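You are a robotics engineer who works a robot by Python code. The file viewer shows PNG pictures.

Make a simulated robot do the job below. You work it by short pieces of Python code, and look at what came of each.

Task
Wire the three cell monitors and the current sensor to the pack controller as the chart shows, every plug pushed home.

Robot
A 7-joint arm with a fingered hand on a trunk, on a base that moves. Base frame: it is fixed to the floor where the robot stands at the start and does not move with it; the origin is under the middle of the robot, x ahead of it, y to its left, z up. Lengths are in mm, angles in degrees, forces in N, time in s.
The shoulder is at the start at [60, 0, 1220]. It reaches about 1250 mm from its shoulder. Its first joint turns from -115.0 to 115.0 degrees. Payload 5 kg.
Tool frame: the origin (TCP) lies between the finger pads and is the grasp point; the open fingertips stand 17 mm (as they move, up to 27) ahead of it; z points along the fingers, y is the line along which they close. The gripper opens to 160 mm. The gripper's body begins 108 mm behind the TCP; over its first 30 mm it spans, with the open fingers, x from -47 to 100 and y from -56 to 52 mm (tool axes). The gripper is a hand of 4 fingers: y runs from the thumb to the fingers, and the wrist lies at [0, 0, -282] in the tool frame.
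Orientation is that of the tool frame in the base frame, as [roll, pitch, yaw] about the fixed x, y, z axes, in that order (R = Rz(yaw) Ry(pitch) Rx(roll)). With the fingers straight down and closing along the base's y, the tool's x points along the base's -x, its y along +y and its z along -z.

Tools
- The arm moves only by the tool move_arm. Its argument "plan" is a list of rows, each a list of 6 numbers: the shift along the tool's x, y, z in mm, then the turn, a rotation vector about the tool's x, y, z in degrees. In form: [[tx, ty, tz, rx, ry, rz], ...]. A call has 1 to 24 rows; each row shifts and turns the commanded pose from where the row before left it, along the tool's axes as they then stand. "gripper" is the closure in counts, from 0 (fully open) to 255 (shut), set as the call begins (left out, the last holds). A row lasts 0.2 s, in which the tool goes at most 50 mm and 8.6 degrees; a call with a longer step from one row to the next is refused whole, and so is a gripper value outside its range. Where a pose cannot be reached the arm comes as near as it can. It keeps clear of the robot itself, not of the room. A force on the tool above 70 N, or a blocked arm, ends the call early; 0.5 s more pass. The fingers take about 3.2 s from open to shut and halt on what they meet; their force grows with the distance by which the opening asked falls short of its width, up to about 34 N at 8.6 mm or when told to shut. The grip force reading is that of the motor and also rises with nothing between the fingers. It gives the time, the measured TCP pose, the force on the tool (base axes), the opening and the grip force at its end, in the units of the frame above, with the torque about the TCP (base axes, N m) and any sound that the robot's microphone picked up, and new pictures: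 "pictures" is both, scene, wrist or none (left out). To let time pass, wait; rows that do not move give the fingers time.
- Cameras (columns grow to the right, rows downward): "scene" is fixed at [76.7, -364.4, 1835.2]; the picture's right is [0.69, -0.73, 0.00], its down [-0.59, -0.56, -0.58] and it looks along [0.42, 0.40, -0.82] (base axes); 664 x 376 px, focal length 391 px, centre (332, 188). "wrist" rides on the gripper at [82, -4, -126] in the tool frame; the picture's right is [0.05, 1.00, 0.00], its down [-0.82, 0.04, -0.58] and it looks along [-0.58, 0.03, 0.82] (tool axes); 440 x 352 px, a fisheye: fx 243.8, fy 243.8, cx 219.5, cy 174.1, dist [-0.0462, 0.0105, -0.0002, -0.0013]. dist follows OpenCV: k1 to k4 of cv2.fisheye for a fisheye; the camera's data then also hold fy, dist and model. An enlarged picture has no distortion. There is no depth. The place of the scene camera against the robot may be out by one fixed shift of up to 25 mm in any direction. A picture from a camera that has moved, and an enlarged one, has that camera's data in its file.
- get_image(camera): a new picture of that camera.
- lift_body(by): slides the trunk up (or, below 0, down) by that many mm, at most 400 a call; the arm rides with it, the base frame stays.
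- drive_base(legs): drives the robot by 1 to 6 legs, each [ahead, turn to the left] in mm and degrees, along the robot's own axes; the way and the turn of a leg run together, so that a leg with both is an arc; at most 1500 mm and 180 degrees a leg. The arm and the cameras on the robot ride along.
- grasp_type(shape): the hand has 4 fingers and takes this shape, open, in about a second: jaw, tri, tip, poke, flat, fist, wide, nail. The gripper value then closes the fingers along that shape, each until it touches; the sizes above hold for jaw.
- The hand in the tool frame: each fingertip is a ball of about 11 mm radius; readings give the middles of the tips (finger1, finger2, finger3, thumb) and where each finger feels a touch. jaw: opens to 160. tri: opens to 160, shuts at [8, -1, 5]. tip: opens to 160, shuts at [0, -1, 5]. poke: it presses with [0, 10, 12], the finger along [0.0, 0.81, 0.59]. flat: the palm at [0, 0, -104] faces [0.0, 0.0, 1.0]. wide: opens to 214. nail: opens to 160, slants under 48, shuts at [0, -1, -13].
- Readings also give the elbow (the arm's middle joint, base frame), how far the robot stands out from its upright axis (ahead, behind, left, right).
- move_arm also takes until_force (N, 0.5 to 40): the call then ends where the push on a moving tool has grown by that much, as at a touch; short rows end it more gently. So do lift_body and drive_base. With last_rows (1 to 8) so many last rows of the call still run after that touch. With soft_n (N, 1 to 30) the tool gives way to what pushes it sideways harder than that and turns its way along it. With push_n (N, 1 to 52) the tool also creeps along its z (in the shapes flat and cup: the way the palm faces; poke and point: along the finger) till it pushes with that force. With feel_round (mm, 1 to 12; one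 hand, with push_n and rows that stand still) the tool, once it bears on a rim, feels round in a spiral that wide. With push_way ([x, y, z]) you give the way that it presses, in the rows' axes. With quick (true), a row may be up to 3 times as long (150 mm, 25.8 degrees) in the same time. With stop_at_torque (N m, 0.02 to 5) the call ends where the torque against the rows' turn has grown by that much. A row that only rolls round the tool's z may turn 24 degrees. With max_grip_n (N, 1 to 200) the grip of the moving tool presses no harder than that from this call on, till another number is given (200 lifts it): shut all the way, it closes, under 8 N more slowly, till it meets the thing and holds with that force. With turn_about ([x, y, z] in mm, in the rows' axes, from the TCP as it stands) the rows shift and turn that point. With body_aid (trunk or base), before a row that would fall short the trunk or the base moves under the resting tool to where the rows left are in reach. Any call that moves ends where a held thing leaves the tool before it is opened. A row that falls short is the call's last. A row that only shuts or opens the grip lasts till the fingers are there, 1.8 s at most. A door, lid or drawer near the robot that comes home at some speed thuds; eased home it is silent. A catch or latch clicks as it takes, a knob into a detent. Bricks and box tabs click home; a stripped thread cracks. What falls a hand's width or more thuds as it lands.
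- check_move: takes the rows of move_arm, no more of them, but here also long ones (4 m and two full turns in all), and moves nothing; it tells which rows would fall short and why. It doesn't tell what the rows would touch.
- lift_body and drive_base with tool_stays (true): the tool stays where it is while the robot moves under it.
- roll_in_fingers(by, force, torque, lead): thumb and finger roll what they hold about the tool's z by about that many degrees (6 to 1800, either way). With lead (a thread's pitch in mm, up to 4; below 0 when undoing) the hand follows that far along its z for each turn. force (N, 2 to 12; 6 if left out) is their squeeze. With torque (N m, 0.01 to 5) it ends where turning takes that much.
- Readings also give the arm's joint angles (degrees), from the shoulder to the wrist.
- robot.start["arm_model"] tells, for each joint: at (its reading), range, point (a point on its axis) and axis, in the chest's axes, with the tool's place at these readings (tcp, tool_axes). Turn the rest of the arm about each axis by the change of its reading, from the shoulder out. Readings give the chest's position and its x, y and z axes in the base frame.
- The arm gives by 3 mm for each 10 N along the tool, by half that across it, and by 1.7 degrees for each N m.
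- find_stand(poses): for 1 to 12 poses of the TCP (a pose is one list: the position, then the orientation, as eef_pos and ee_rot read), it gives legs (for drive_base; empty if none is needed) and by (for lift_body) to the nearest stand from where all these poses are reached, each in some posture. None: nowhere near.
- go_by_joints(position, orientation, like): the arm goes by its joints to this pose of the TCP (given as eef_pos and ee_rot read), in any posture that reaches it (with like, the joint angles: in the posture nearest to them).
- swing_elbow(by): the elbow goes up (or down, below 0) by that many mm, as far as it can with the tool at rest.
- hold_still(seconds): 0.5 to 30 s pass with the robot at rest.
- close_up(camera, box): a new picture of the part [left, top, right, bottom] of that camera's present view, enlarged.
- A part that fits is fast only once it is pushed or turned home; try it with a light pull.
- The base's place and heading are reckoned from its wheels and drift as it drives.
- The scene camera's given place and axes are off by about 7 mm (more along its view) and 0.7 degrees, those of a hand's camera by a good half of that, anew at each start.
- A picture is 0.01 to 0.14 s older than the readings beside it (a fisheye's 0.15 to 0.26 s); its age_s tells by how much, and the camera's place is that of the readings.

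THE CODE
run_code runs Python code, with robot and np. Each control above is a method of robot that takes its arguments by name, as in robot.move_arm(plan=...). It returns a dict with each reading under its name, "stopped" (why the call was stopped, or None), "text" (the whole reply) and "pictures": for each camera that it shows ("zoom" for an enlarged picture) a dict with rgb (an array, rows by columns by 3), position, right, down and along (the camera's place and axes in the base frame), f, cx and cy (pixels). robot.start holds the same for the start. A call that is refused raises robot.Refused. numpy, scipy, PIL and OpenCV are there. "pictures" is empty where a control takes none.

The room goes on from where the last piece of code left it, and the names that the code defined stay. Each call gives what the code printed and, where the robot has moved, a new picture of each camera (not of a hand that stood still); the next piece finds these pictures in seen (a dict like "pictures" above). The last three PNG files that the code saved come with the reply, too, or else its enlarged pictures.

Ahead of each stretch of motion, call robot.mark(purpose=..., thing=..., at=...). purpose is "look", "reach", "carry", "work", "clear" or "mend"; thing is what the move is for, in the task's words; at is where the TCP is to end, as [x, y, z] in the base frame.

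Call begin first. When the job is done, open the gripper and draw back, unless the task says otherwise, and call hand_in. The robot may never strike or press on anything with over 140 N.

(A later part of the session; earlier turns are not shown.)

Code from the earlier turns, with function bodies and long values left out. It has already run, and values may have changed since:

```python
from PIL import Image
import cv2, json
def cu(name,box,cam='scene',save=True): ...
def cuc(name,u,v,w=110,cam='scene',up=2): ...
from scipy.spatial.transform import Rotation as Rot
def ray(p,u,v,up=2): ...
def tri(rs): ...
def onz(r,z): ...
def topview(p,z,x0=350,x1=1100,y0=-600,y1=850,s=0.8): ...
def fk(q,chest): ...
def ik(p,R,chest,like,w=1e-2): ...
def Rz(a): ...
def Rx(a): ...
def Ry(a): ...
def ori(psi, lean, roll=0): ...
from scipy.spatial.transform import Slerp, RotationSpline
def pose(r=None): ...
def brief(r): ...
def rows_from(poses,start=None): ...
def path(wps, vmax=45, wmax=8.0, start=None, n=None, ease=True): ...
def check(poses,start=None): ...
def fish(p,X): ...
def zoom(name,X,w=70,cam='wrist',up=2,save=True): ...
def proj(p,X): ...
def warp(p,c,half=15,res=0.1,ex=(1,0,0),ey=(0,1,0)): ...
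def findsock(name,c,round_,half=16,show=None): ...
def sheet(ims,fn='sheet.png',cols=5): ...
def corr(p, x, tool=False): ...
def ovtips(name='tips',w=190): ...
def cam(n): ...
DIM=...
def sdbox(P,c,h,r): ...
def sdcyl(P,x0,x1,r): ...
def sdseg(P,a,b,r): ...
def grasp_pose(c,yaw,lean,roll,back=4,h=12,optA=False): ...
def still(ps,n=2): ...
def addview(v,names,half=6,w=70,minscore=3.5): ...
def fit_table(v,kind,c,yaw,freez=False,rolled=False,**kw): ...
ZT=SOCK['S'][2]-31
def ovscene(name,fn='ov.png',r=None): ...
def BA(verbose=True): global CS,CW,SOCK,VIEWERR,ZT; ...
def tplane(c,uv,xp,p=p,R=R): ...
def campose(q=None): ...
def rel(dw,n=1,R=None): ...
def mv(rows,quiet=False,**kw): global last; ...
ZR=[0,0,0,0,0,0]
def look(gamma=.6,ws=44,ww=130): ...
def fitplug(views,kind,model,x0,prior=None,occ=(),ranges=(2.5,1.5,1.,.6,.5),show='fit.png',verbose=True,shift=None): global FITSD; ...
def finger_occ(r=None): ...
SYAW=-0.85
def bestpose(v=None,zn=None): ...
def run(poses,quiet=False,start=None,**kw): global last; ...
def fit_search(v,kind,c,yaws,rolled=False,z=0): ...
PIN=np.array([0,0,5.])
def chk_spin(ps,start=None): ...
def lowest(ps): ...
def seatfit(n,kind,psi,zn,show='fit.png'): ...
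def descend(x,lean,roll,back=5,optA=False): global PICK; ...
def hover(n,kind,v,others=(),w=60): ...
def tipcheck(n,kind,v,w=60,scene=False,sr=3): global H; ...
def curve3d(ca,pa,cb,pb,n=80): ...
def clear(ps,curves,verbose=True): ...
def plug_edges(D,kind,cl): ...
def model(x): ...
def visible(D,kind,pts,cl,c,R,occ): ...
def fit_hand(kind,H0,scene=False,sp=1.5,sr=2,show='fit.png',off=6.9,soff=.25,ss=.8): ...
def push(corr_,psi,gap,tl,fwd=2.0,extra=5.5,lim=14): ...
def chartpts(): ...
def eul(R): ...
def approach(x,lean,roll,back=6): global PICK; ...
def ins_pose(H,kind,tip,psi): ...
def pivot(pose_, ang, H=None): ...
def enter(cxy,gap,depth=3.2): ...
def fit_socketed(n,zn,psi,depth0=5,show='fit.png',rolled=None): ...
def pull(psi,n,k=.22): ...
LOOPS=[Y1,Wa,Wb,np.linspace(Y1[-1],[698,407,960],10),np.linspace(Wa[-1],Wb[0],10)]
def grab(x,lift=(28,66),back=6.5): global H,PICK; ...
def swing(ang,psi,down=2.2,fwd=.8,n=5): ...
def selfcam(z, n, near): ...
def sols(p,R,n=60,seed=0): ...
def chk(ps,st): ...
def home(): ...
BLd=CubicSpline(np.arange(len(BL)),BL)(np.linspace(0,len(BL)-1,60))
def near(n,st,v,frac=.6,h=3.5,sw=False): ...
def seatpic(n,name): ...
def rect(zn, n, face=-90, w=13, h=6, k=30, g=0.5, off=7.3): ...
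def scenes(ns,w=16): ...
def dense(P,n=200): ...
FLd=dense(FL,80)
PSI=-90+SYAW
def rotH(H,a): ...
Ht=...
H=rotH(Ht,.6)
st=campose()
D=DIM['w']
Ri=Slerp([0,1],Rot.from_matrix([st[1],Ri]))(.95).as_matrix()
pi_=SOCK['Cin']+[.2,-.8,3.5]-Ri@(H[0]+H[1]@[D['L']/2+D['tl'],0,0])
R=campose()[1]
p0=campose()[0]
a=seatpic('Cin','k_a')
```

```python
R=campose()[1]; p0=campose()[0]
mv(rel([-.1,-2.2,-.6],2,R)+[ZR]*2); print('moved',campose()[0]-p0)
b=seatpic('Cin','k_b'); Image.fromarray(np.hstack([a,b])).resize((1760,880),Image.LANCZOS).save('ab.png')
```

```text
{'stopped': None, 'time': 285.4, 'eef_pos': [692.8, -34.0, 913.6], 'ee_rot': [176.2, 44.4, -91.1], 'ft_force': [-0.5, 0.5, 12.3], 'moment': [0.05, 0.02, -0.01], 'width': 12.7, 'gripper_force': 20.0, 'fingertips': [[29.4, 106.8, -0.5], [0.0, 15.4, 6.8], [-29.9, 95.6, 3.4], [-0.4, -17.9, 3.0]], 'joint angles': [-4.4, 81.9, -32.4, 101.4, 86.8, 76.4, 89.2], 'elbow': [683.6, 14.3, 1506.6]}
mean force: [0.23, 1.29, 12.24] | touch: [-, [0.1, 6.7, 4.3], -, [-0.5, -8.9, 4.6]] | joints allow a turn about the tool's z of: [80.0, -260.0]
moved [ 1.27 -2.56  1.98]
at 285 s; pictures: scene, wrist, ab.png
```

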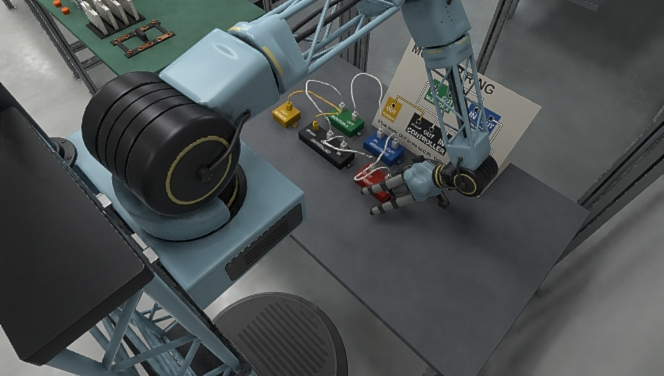

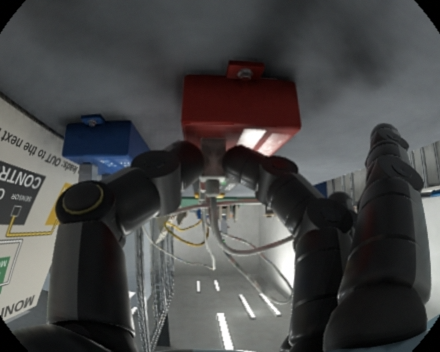

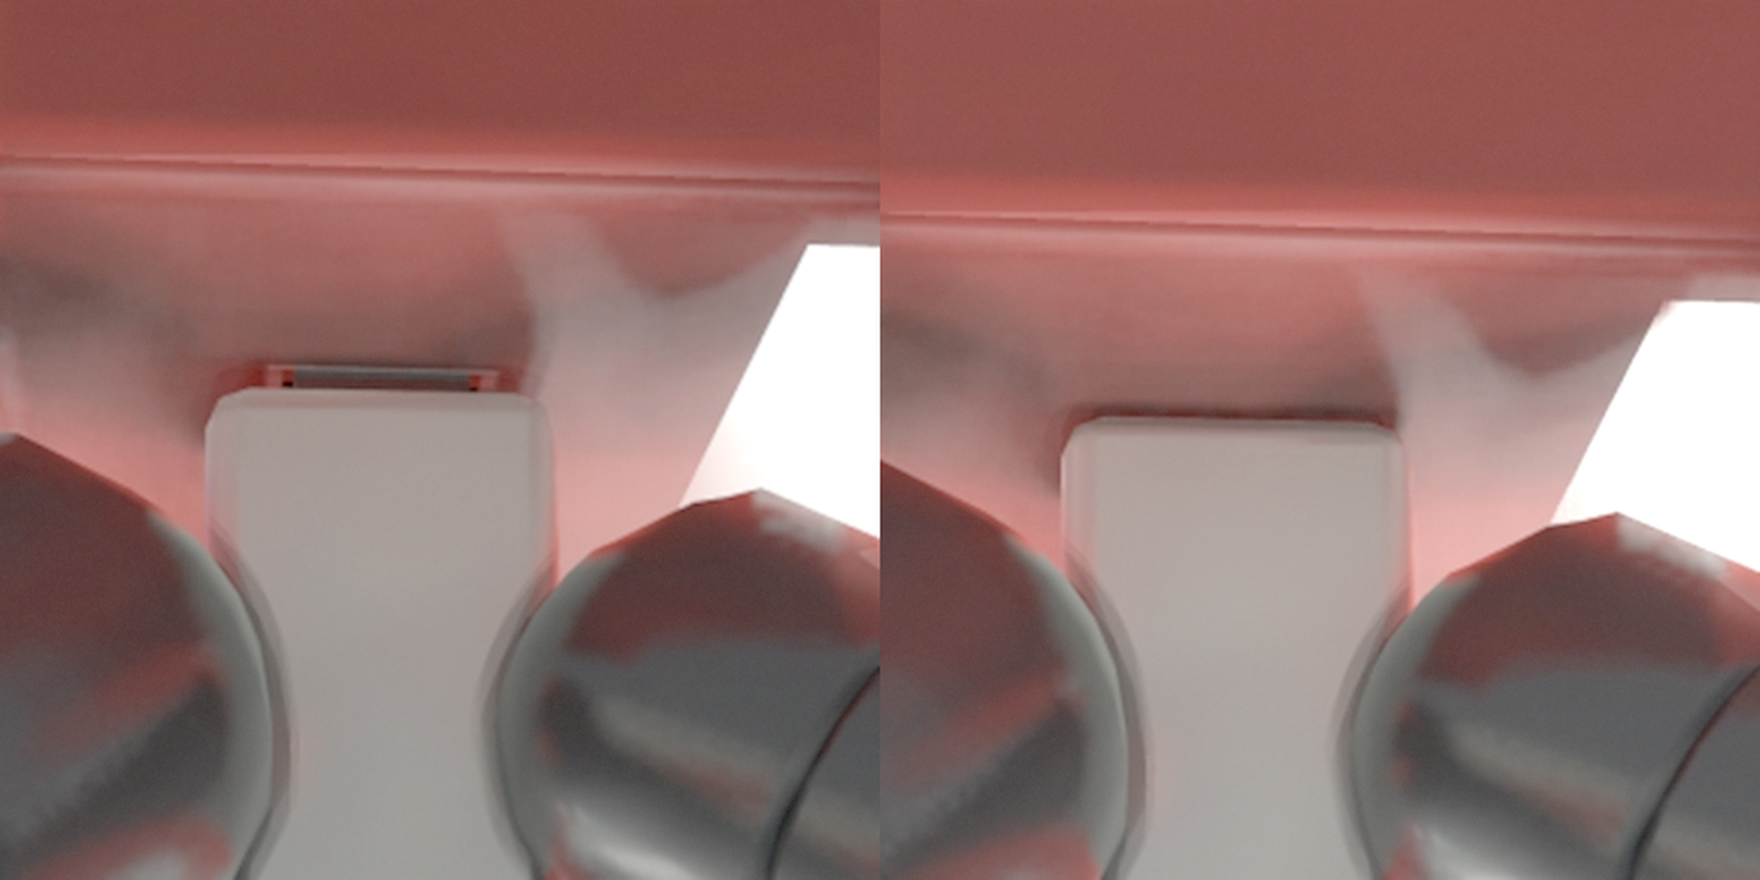

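```python
pull(PSI,'Cin',.18)
a=seatpic('Cin','k_a'); Image.fromarray(np.hstack([b,a])).resize((1760,880),Image.LANCZOS).save('ab.png')
```

```text
{'stopped': None, 'time': 286.5, 'eef_pos': [693.9, -34.4, 915.8], 'ee_rot': [176.1, 44.2, -91.2], 'ft_force': [-0.4, 2.2, -4.5], 'moment': [-0.03, -0.01, 0.01], 'width': 12.0, 'gripper_force': 20.3, 'fingertips': [[29.4, 106.8, -0.5], [0.0, 15.4, 6.8], [-29.9, 95.6, 3.4], [-0.4, -17.9, 3.0]], 'joint angles': [-4.4, 81.7, -32.4, 101.7, 86.7, 76.1, 89.3], 'elbow': [681.8, 16.6, 1507.6]}
mean force: [-0.64, 2.12, -5.03] | touch: [-, [0.5, 6.3, 6.3], -, [0.5, -8.6, 4.0]] | joints allow a turn about the tool's z of: [80.0, -260.0]
moved [-1.53 -0.33  0.01]
at 287 s; pictures: scene, wrist, seat2.png, ab.png
```

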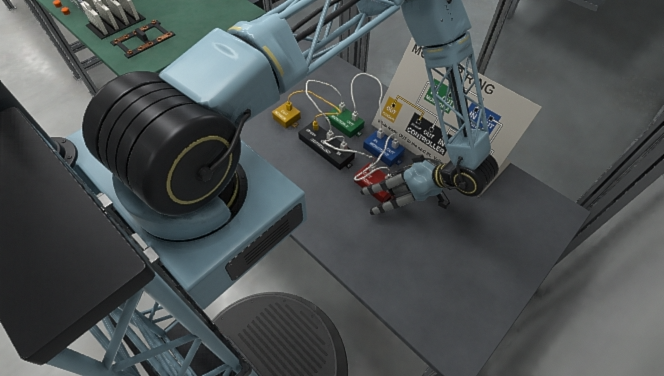

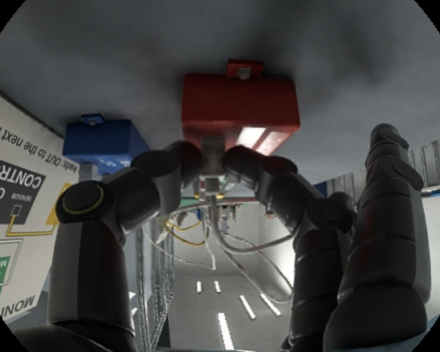

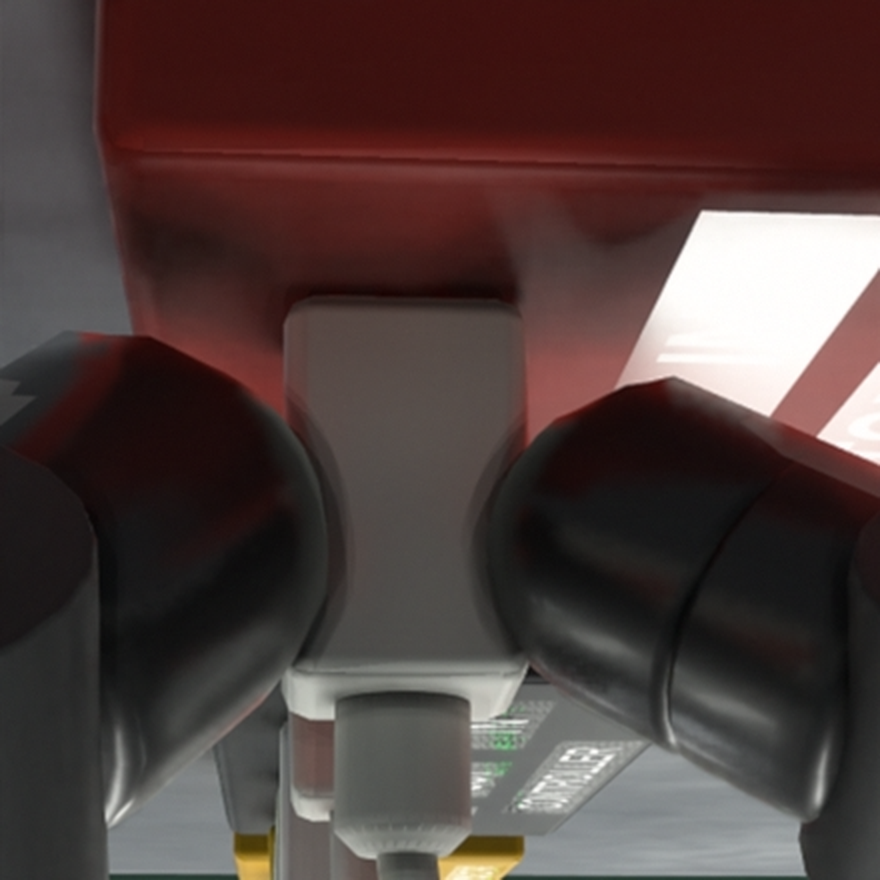

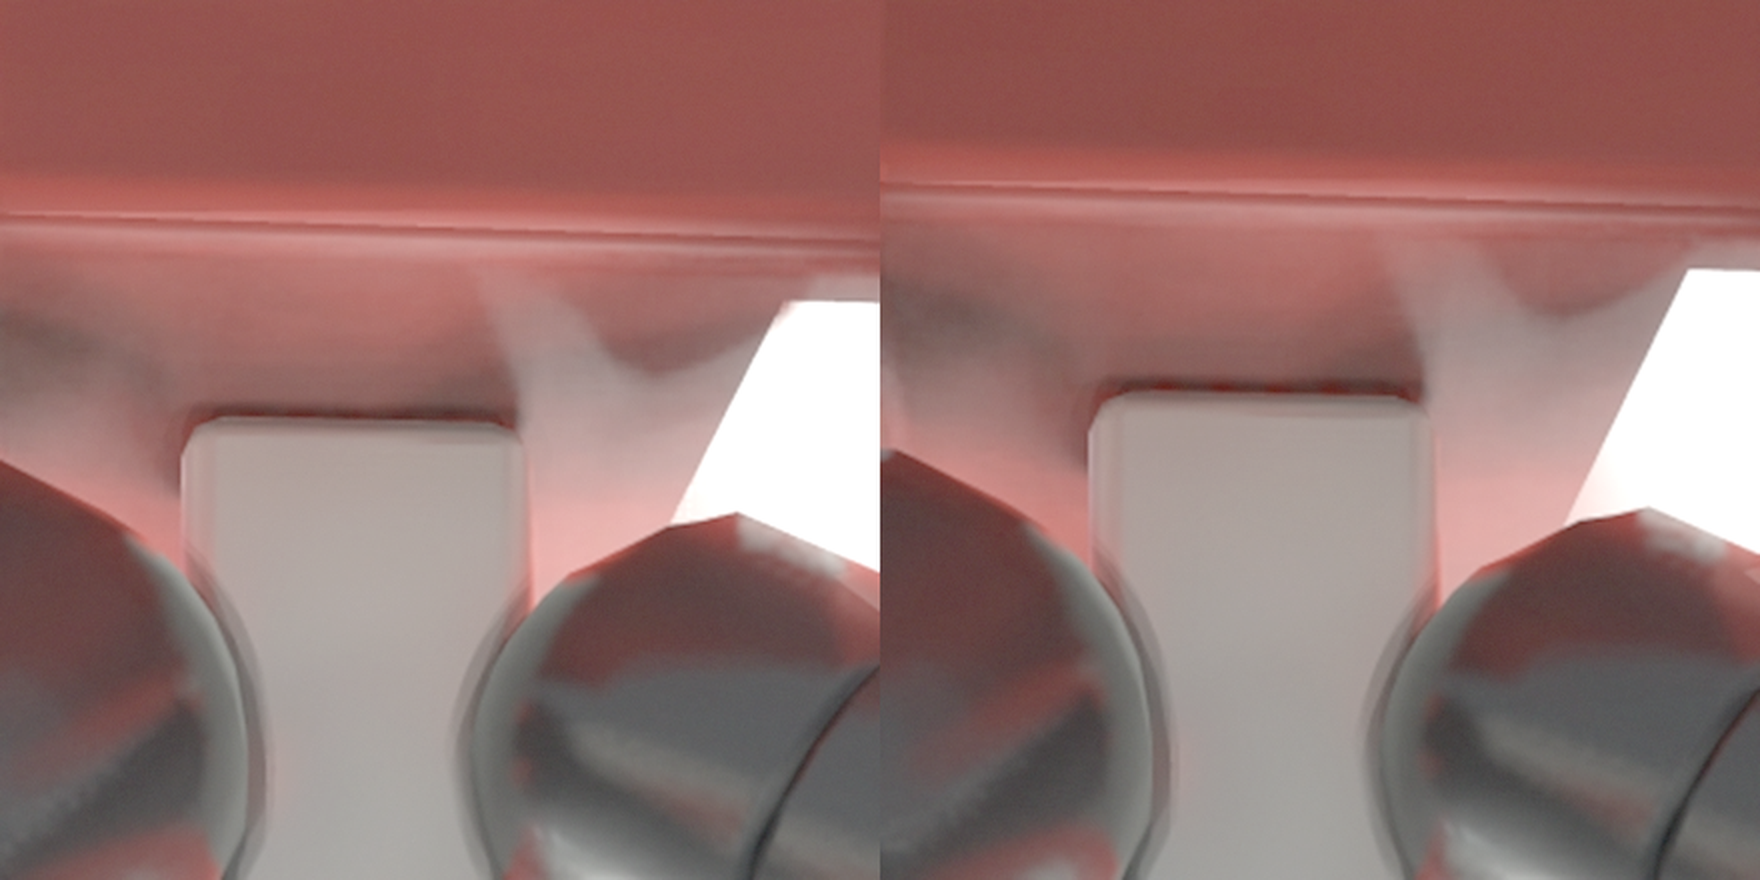

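```python
robot.mark(purpose='clear',thing='white plug in C IN',at=(pose()[0]+[0,-50,80]).tolist())
mv([ZR]*3,gripper=207)
names=['S','Cs','Kout','Kin','Cout','Ain','Aout','Bin','Bout']
scenes(names,w=22)
for n in names[2:]: seatfit(n,'w',SYAW-90,'q_'+n,show=None)
ims=[rect('lo3_Bout','Bout'),rect('lo3_Bout','Bout',face=180),rect('lo3_Bin','Bin'),rect('lo3_Bin','Bin',face=180)]
Image.fromarray(np.vstack([np.hstack(ims[i:i+2]) for i in(0,2)])).save('gaps.png')
z=zoom('loops',[740,170,ZT+100],190,'scene')
```

```text
{'stopped': None, 'time': 289.4, 'eef_pos': [694.0, -34.4, 915.7], 'ee_rot': [176.2, 44.2, -91.2], 'ft_force': [0.7, -0.2, 0.0], 'moment': [0.01, 0.04, -0.04], 'width': 31.2, 'gripper_force': 0.1, 'fingertips': [[29.8, 125.1, -14.9], [0.2, 26.2, 5.7], [-30.3, 124.9, -15.6], [-0.3, -28.5, 4.1]], 'joint angles': [-4.4, 81.7, -32.3, 101.7, 86.7, 76.1, 89.2], 'elbow': [681.2, 15.3, 1509.3]}
mean force: [0.04, -0.02, -0.08] | joints allow a turn about the tool's z of: [80.0, -260.0]
 n 67 med err mm 0.25; seated Kout side 1.44 gap 0.82 yaw -91.1
 n 60 med err mm 0.08; seated Kin side -0.20 gap -0.65 yaw -89.1
 n 65 med err mm 0.18; seated Cout side -0.24 gap -0.53 yaw -90.6
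 n 68 med err mm 0.20; seated Ain side 0.16 gap -0.34 yaw -87.3
 n 68 med err mm 0.13; seated Aout side -0.41 gap 0.20 yaw -90.1
 n 61 med err mm 0.22; seated Bin side -0.95 gap 1.14 yaw -91.3
 n 62 med err mm 0.26; seated Bout side -1.02 gap 1.69 yaw -90.6
at 289 s; pictures: scene, wrist, seats.png, gaps.png, loops.png
```

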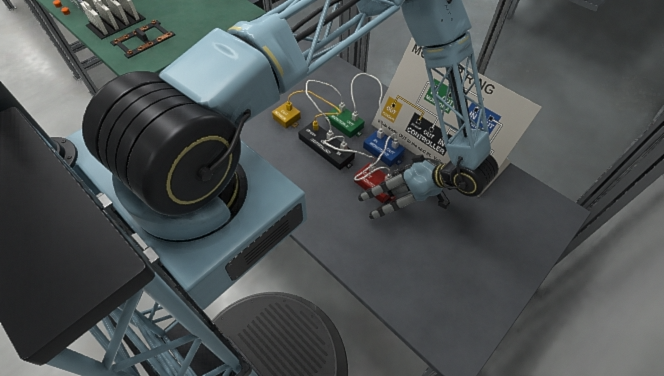

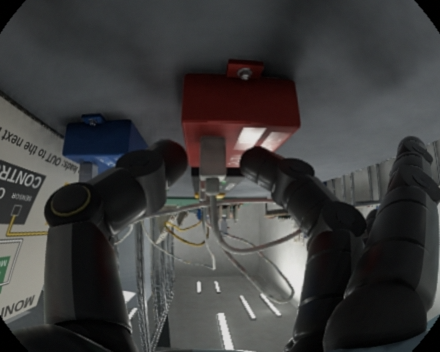

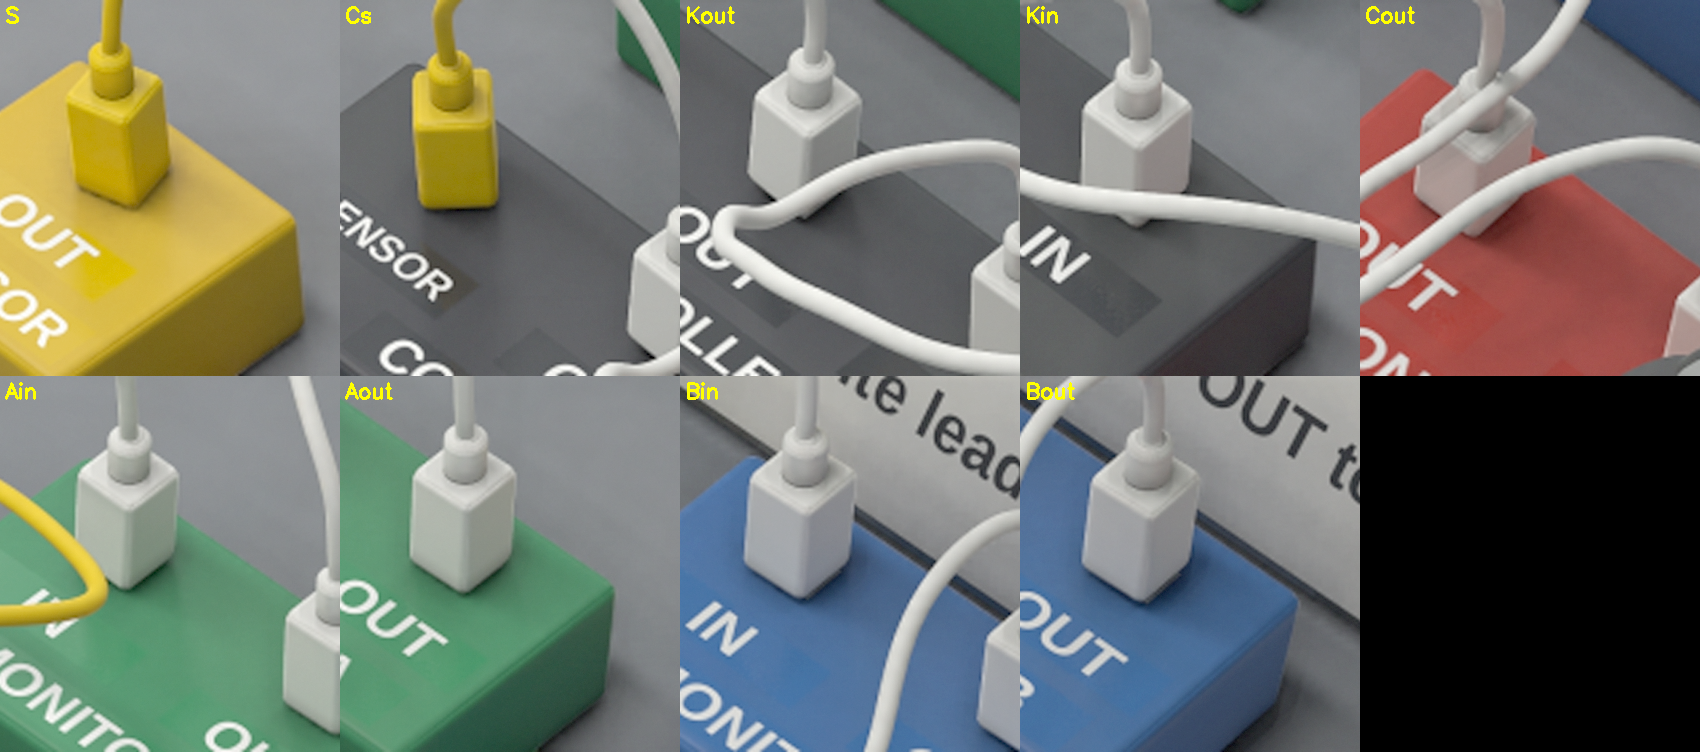

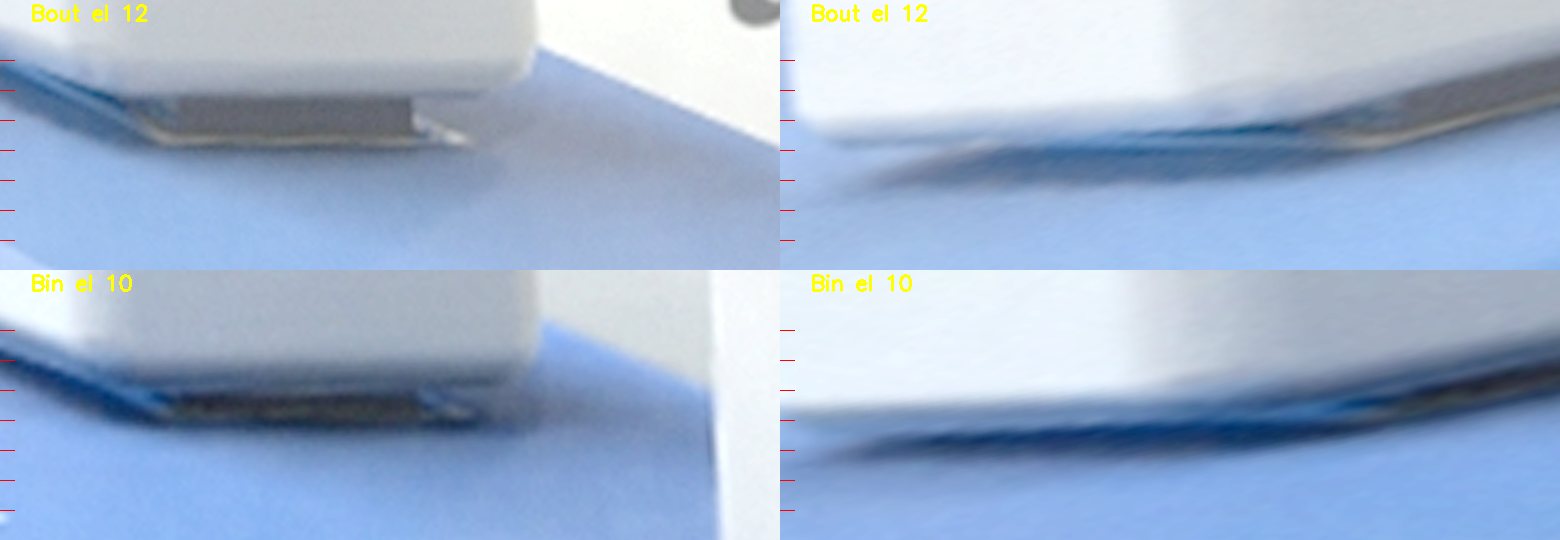

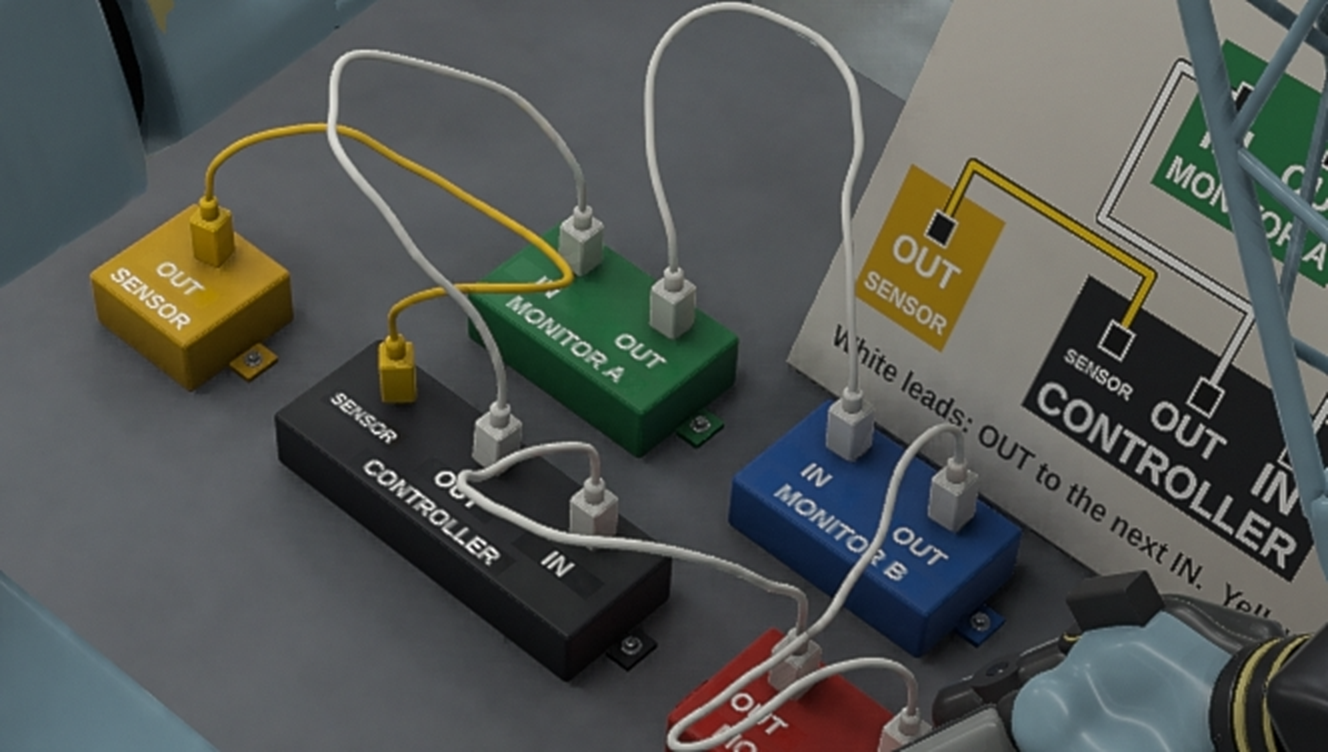

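```python
st=campose(); p,R=st
CL=dense([[692.5,-23,930],[688,-18,960],[660,-12,985],[620,-15,990],[600,-15,1000],[640,0,985],[700,20,965],[760,45,970],[800,52,962],[813.7,46,930]],80)
Rk=ori(PSI,-12,0); pk=SOCK['Kout']+[1,-1,21.3]-Rk@PIN; prek=pk+[0,-8,42]
ps1=[(p+[1,-12,6],R),(p+[2,-36,24],R)]
wps=[(p+[5,-65,80],ori(PSI,-38,0)),(np.array([700,-40,1085]),ori(PSI,-22,0)),(np.array([700,110,1100]),ori(PSI,-12,0)),(pk+[0,-14,130],Rk),(prek,Rk)]
ps=ps1+path(wps,vmax=42,start=ps1[-1],ease=False)
ps=ps[:-1]+[(prek+[0,-1,9],Rk),(prek,Rk)]
chk_spin(ps,st); full=ps+[(pk,Rk)]
clear(full,[CL]); clear(full,[FLd]); clear(full,LOOPS); clear(full,[BLd]); print(chk(full,st))
```

```text
rows 16 sum turn [ 3.62 32.21  0.08] max 40.4 5.4
15/14(873) 34/14(891) 41/3(923) 47/3(962) 56/3(998) 69/14(1028) 67/0(1041) 69/0(1046) 87/0(1050) 106/14(1052) 124/14(1045) 143/14(1027) 152/14(995) 140/12(955) 113/12(923) 106/12(914) 82/12(872)
69/9(873) 92/9(891) 102/3(923) 100/3(962) 90/3(998) 81/3(1028) 63/3(1041) 52/3(1046) 44/0(1050) 39/0(1052) 39/0(1045) 37/0(1027) 33/0(995) 28/1(955) 15/2(923) 12/2(914) 5/2(872)
250/9(873) 273/14(891) 296/3(923) 303/3(962) 293/9(998) 273/9(1028) 241/9(1041) 207/9(1046) 173/9(1050) 142/14(1052) 104/14(1045) 65/14(1027) 34/9(995) 9/9(955) 8/10(923) 8/14(914) 6/14(872)
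168/9(873) 187/9(891) 208/9(923) 217/9(962) 211/9(998) 201/9(1028) 181/9(1041) 162/9(1046) 149/9(1050) 144/9(1052) 136/11(1045) 117/11(1027) 95/11(995) 74/11(955) 62/11(923) 58/11(914) 45/11(872)
every row is in reach
at 289 s; pictures: scene, wrist
```

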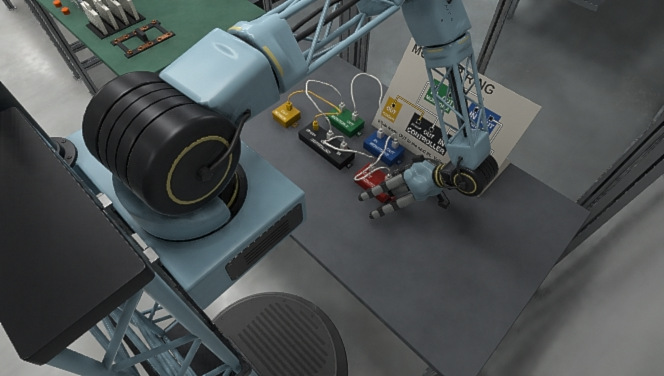

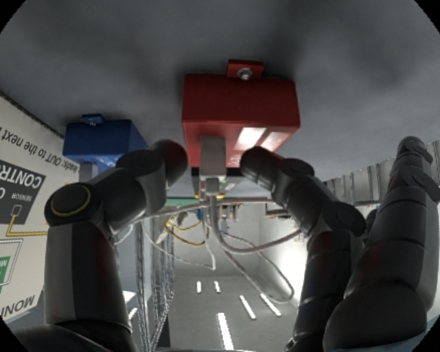

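```python
Rk=ori(PSI,-5,0); pk=SOCK['Kout']+[1,-1,21.3]-Rk@PIN; prek=pk+[0,-3,42]
wps=[(p+[5,-65,80],ori(PSI,-38,0)),(np.array([700,-40,1085]),ori(PSI,-20,0)),(np.array([700,120,1098]),ori(PSI,-6,0)),(pk+[0,-8,130],Rk),(prek+[0,0,12],Rk)]
ps=ps1+path(wps,vmax=42,start=ps1[-1],ease=False)+[(prek,Rk)]
full=ps+[(pk,Rk)]; clear(full,[FLd]); clear(full,LOOPS); t=chk(full,st); assert 'every row' in t
robot.mark(purpose='mend',thing='white plug in controller OUT, standing 1.3 mm proud',at=pk.tolist())
run(still(ps,2),start=st,gripper=207)
z=zoom('kv',SOCK['Kout']+[0,0,16],70)
ROLLED=False; xk=fit_socketed('Kout',['kv'],PSI,depth0=13)
```

```text
69/9(873) 92/9(891) 102/3(923) 100/3(961) 91/3(997) 81/3(1027) 62/3(1040) 49/3(1045) 45/0(1049) 39/0(1051) 43/0(1049) 42/0(1034) 42/0(1008) 35/14(968) 29/2(928) 25/2(916) 17/2(874)
250/9(873) 273/14(891) 296/3(923) 303/3(961) 293/9(997) 274/9(1027) 244/9(1040) 209/9(1045) 175/9(1049) 144/9(1051) 113/14(1049) 74/14(1034) 38/14(1008) 7/9(968) 0/10(928) -1/10(916) -1/11(874)
{'stopped': None, 'time': 293.1, 'eef_pos': [698.0, 212.0, 961.7], 'ee_rot': [-179.7, 4.8, -90.8], 'ft_force': [0.3, 0.3, 1.1], 'moment': [0.01, 0.01, 0.0], 'width': 31.1, 'gripper_force': 0.0, 'fingertips': [[29.8, 125.1, -14.9], [0.2, 26.2, 5.7], [-30.3, 124.9, -15.6], [-0.3, -28.5, 4.1]], 'joint angles': [-48.5, 67.0, -32.6, 114.2, 91.6, 33.6, 125.1], 'elbow': [514.6, 337.3, 1642.2]}
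mean force: [0.15, -0.17, -0.91] | joints allow a turn about the tool's z of: [40.0, -300.0]
err [-0.5 -0.6 -0.9] [-0.11 -0.11  0.09]
 n 63 med err mm 0.04; shift [-0.72  0.16] depth 11.5 tilt [-0.5   2.13  0.16]
at 293 s; pictures: scene, wrist, kv.png, fit.png
```

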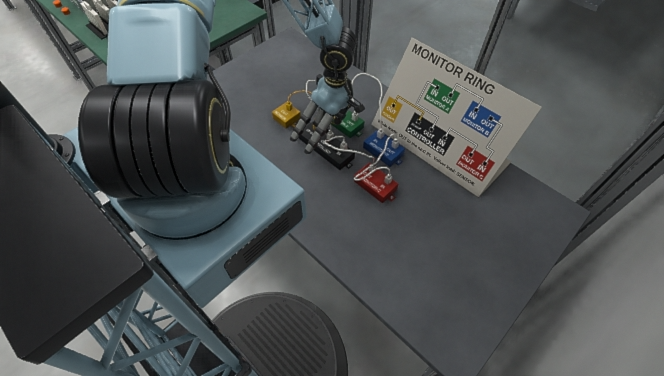

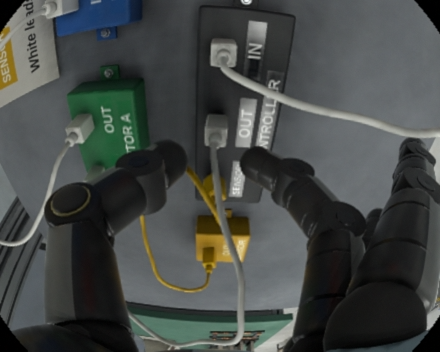

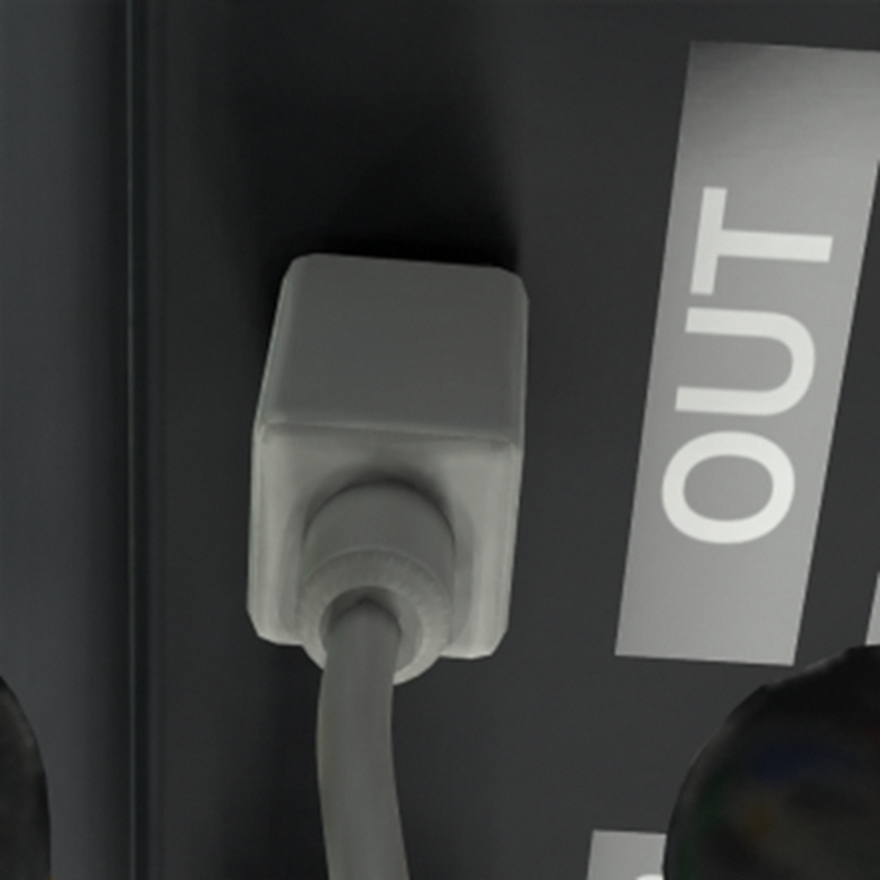

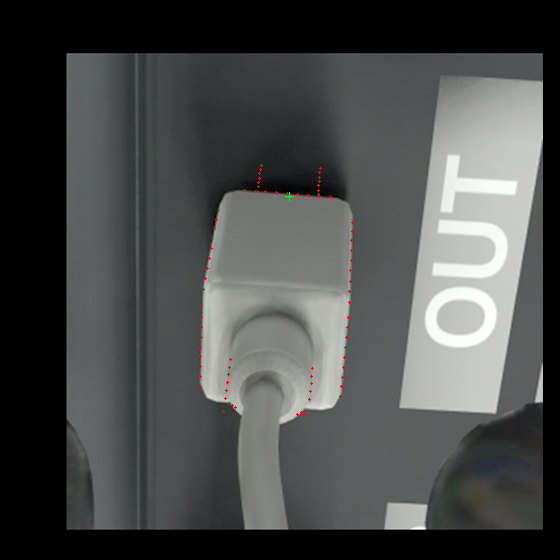

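```python
def axispt(n,x,h): return SOCK[n]+[x[0],x[1],0]+Rot.from_rotvec(np.radians(x[3:6])).apply([0,0,h])
print(PIN)
st=campose(); tgt=axispt('Kout',xk,21.3)-Rk@PIN
run(still(path([(tgt,Rk)],vmax=5,ease=False,start=st),1),start=st,until_force=4)
z=zoom('kv',SOCK['Kout']+[0,0,16],90); xk=fit_socketed('Kout',['kv'],PSI,depth0=12.5,show=None)
p,R=campose(); print('pinch rel axis',p+R@PIN-axispt('Kout',xk,21.3))
```

```text
[0. 0. 5.]
{'stopped': None, 'time': 295.3, 'eef_pos': [698.6, 218.6, 921.6], 'ee_rot': [-179.8, 4.8, -91.2], 'ft_force': [-0.1, -0.8, 0.4], 'moment': [0.0, 0.0, 0.01], 'width': 31.1, 'gripper_force': 0.1, 'fingertips': [[29.8, 125.1, -14.9], [0.2, 26.2, 5.7], [-30.3, 124.9, -15.6], [-0.3, -28.5, 4.1]], 'joint angles': [-47.6, 70.9, -30.6, 111.4, 95.0, 32.6, 123.8], 'elbow': [528.0, 340.3, 1604.8]}
joints allow a turn about the tool's z of: [50.0, -300.0]
err [2.3 0.8 1.4] [-0.12 -0.13 -0.38]
 n 56 med err mm 0.07; shift [ 1.32 -0.2 ] depth 15.3 tilt [-8.25  2.29  0.39]
pinch rel axis [ 0.23 -1.7   1.64]
at 295 s; pictures: scene, wrist, kv.png
```

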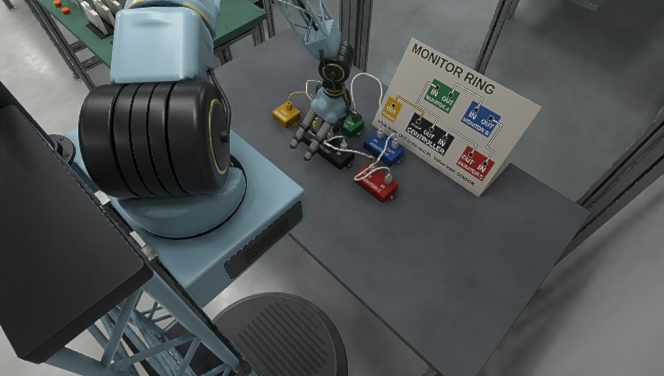

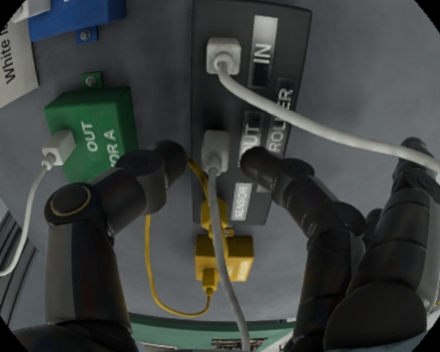

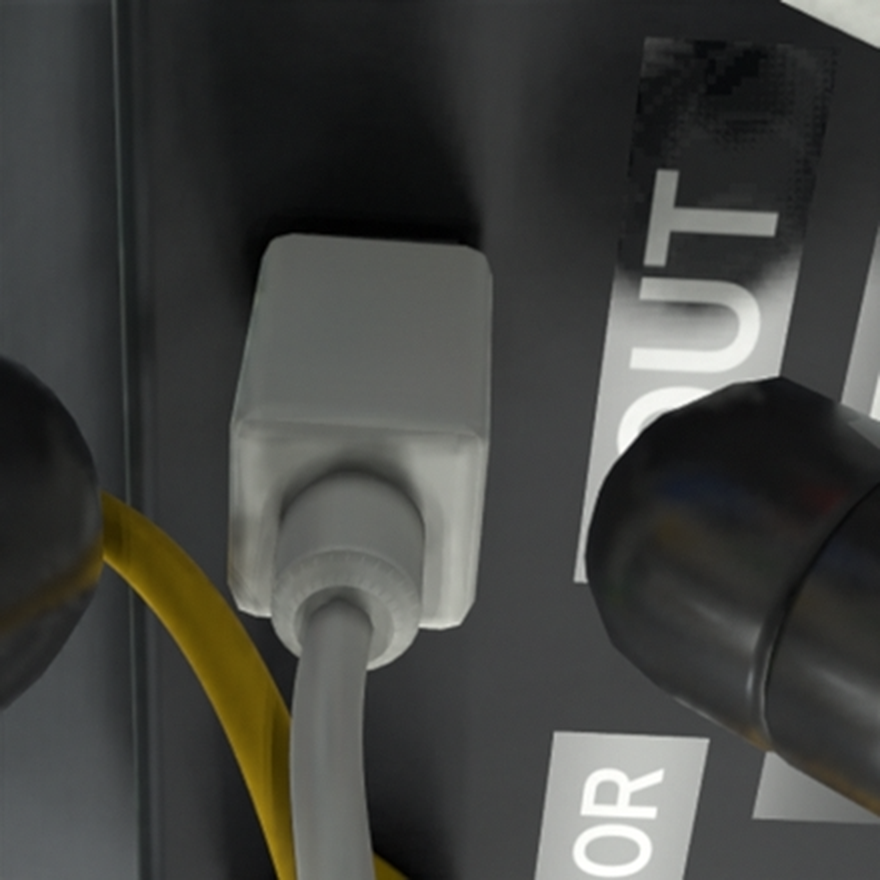

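```python
z=zoom('kv',SOCK['Kout']+[0,0,16],90); c=cam('kv'); p,R=campose()
im=cv2.resize(z['rgb'],None,fx=2,fy=2,interpolation=cv2.INTER_CUBIC); im=np.clip((im/255.)**.7*280,0,255).astype('u1')
for X,col in[(p+R@PIN,(0,255,0)),(p+R@[0,26.2,5.7],(0,255,0)),(SOCK['Kout']+[0,0,27.3],(255,0,0)),(SOCK['Kout']+[0,0,21.3],(255,255,0))]+[(SOCK['Kout']+[a,b,27.3],(255,0,0)) for a in(-7.7,7.7) for b in(-7.7,7.7)]:
    cv2.drawMarker(im,tuple(np.round(proj(c,X)*2-.5).astype(int).tolist()),col,0,11)
Image.fromarray(im).save('kv.png'); print(p+R@PIN-SOCK['Kout'])
```

```text
[ 2.39  1.16 22.7 ]
at 295 s; pictures: kv.png
```

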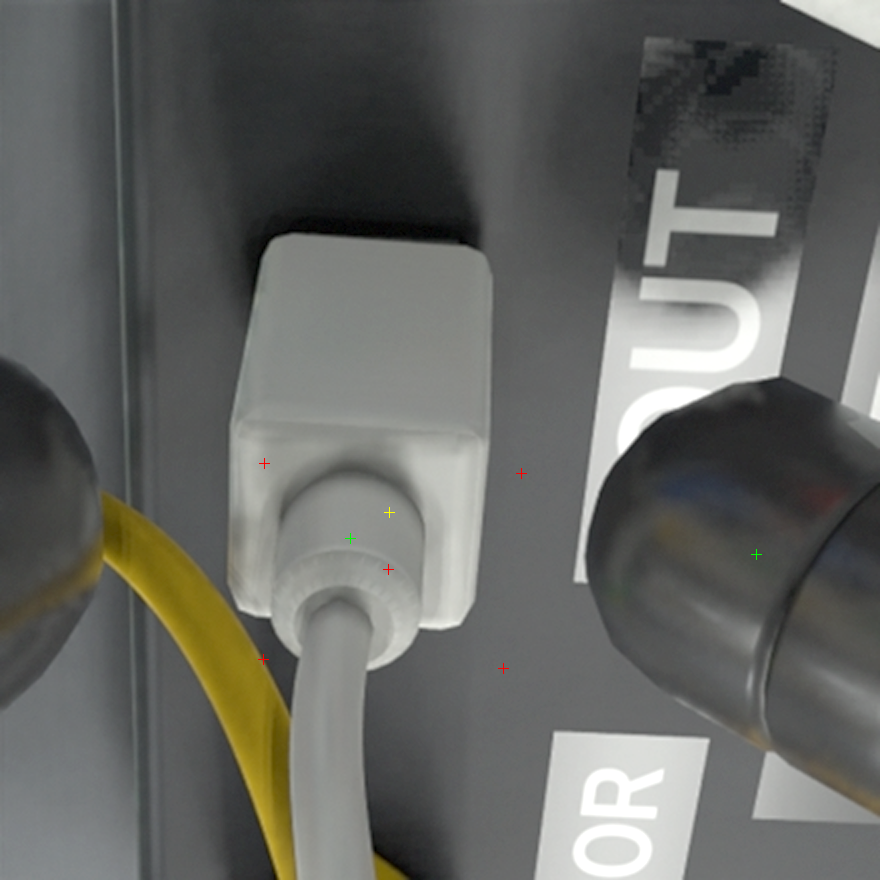

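```python
last=robot.hold_still(seconds=.5)
def pinview(n,top=27.3):
    z=zoom('kv',SOCK[n]+[0,0,16],90,save=False); c=cam('kv'); p,R=campose()
    im=cv2.resize(z['rgb'],None,fx=2,fy=2,interpolation=cv2.INTER_CUBIC); im=np.clip((im/255.)**.7*280,0,255).astype('u1')
    for X,col in[(p+R@PIN,(0,255,0)),(SOCK[n]+[0,0,top],(255,0,0)),(SOCK[n]+[0,0,top-6],(255,255,0))]+[(SOCK[n]+[a,b,top],(255,0,0)) for a in(-7.7,7.7) for b in(-7.7,7.7)]:
        cv2.drawMarker(im,tuple(np.round(proj(c,X)*2-.5).astype(int).tolist()),col,0,11)
    Image.fromarray(im).save('kv.png'); print(p+R@PIN-SOCK[n], pose()[0]+pose()[1]@PIN-SOCK[n])
pinview('Kout')
```

```text
[ 2.19  1.13 22.85] [ 2.76  2.   22.63]
at 296 s; pictures: scene, wrist, kv.png
```

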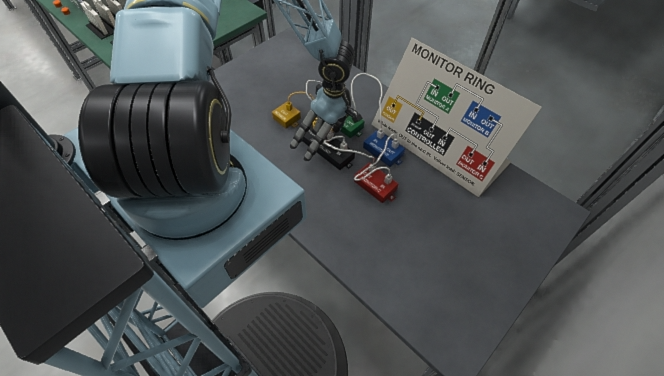

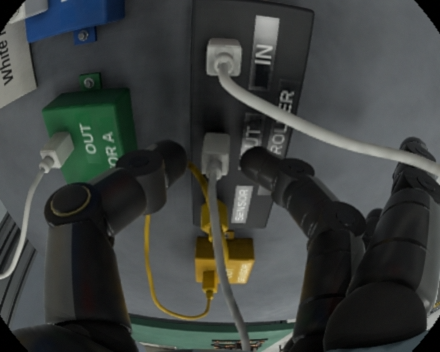

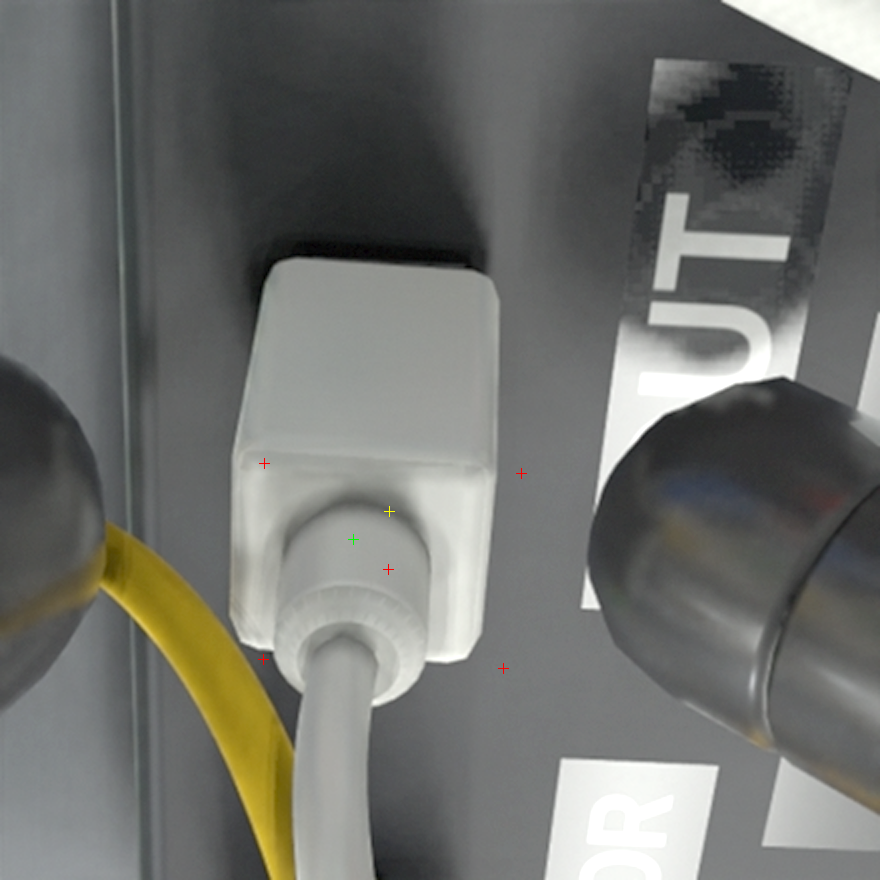

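```python
R=campose()[1]
mv(rel([-1.0,-2,-1.5],1,R)+[ZR]*3,gripper=255,max_grip_n=14)
p0=campose()[0]; e0=pose()[0]
mv(rel([0,.4,-6],4,R)+[ZR]*2,until_force=15,gripper=255,max_grip_n=20); print('moved',campose()[0]-p0,pose()[0]-e0)
z=zoom('kv',SOCK['Kout']+[0,0,12],70)
```

```text
{'stopped': None, 'time': 297.1, 'eef_pos': [696.8, 216.5, 921.0], 'ee_rot': [-179.8, 4.9, -91.2], 'ft_force': [-1.6, -0.6, 0.3], 'moment': [0.04, -0.03, 0.02], 'width': 13.7, 'gripper_force': 14.1, 'fingertips': [[30.4, 123.2, -14.4], [-0.2, 17.2, 6.2], [-30.1, 124.7, -14.6], [0.6, -19.9, 4.2]], 'joint angles': [-47.6, 70.9, -30.5, 111.6, 95.5, 32.6, 123.3], 'elbow': [526.8, 340.2, 1604.8]}
mean force: [0.4, 0.46, 0.85] | touch: [-, [-0.2, 8.2, 5.6], -, [0.1, -7.8, 3.4]] | joints allow a turn about the tool's z of: [50.0, -300.0]
{'stopped': None, 'time': 298.6, 'eef_pos': [696.1, 215.8, 917.8], 'ee_rot': [-179.8, 4.9, -91.3], 'ft_force': [-2.9, 1.5, 10.4], 'moment': [0.03, 0.05, -0.01], 'width': 12.3, 'gripper_force': 20.9, 'fingertips': [[29.4, 99.1, 2.9], [0.6, 14.6, 5.8], [-30.2, 96.2, 3.6], [0.0, -17.9, 4.0]], 'joint angles': [-47.4, 71.2, -30.3, 111.3, 95.6, 32.5, 123.2], 'elbow': [527.3, 341.0, 1603.9]}
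mean force: [-2.37, 1.39, 10.97] | touch: [-, [0.3, 7.7, 5.3], -, [-0.7, -8.2, 3.3]] | joints allow a turn about the tool's z of: [50.0, -300.0]
moved [ 1.26 -0.32 -3.32] [-0.7 -0.7 -3.2]
at 299 s; pictures: scene, wrist, kv.png
```

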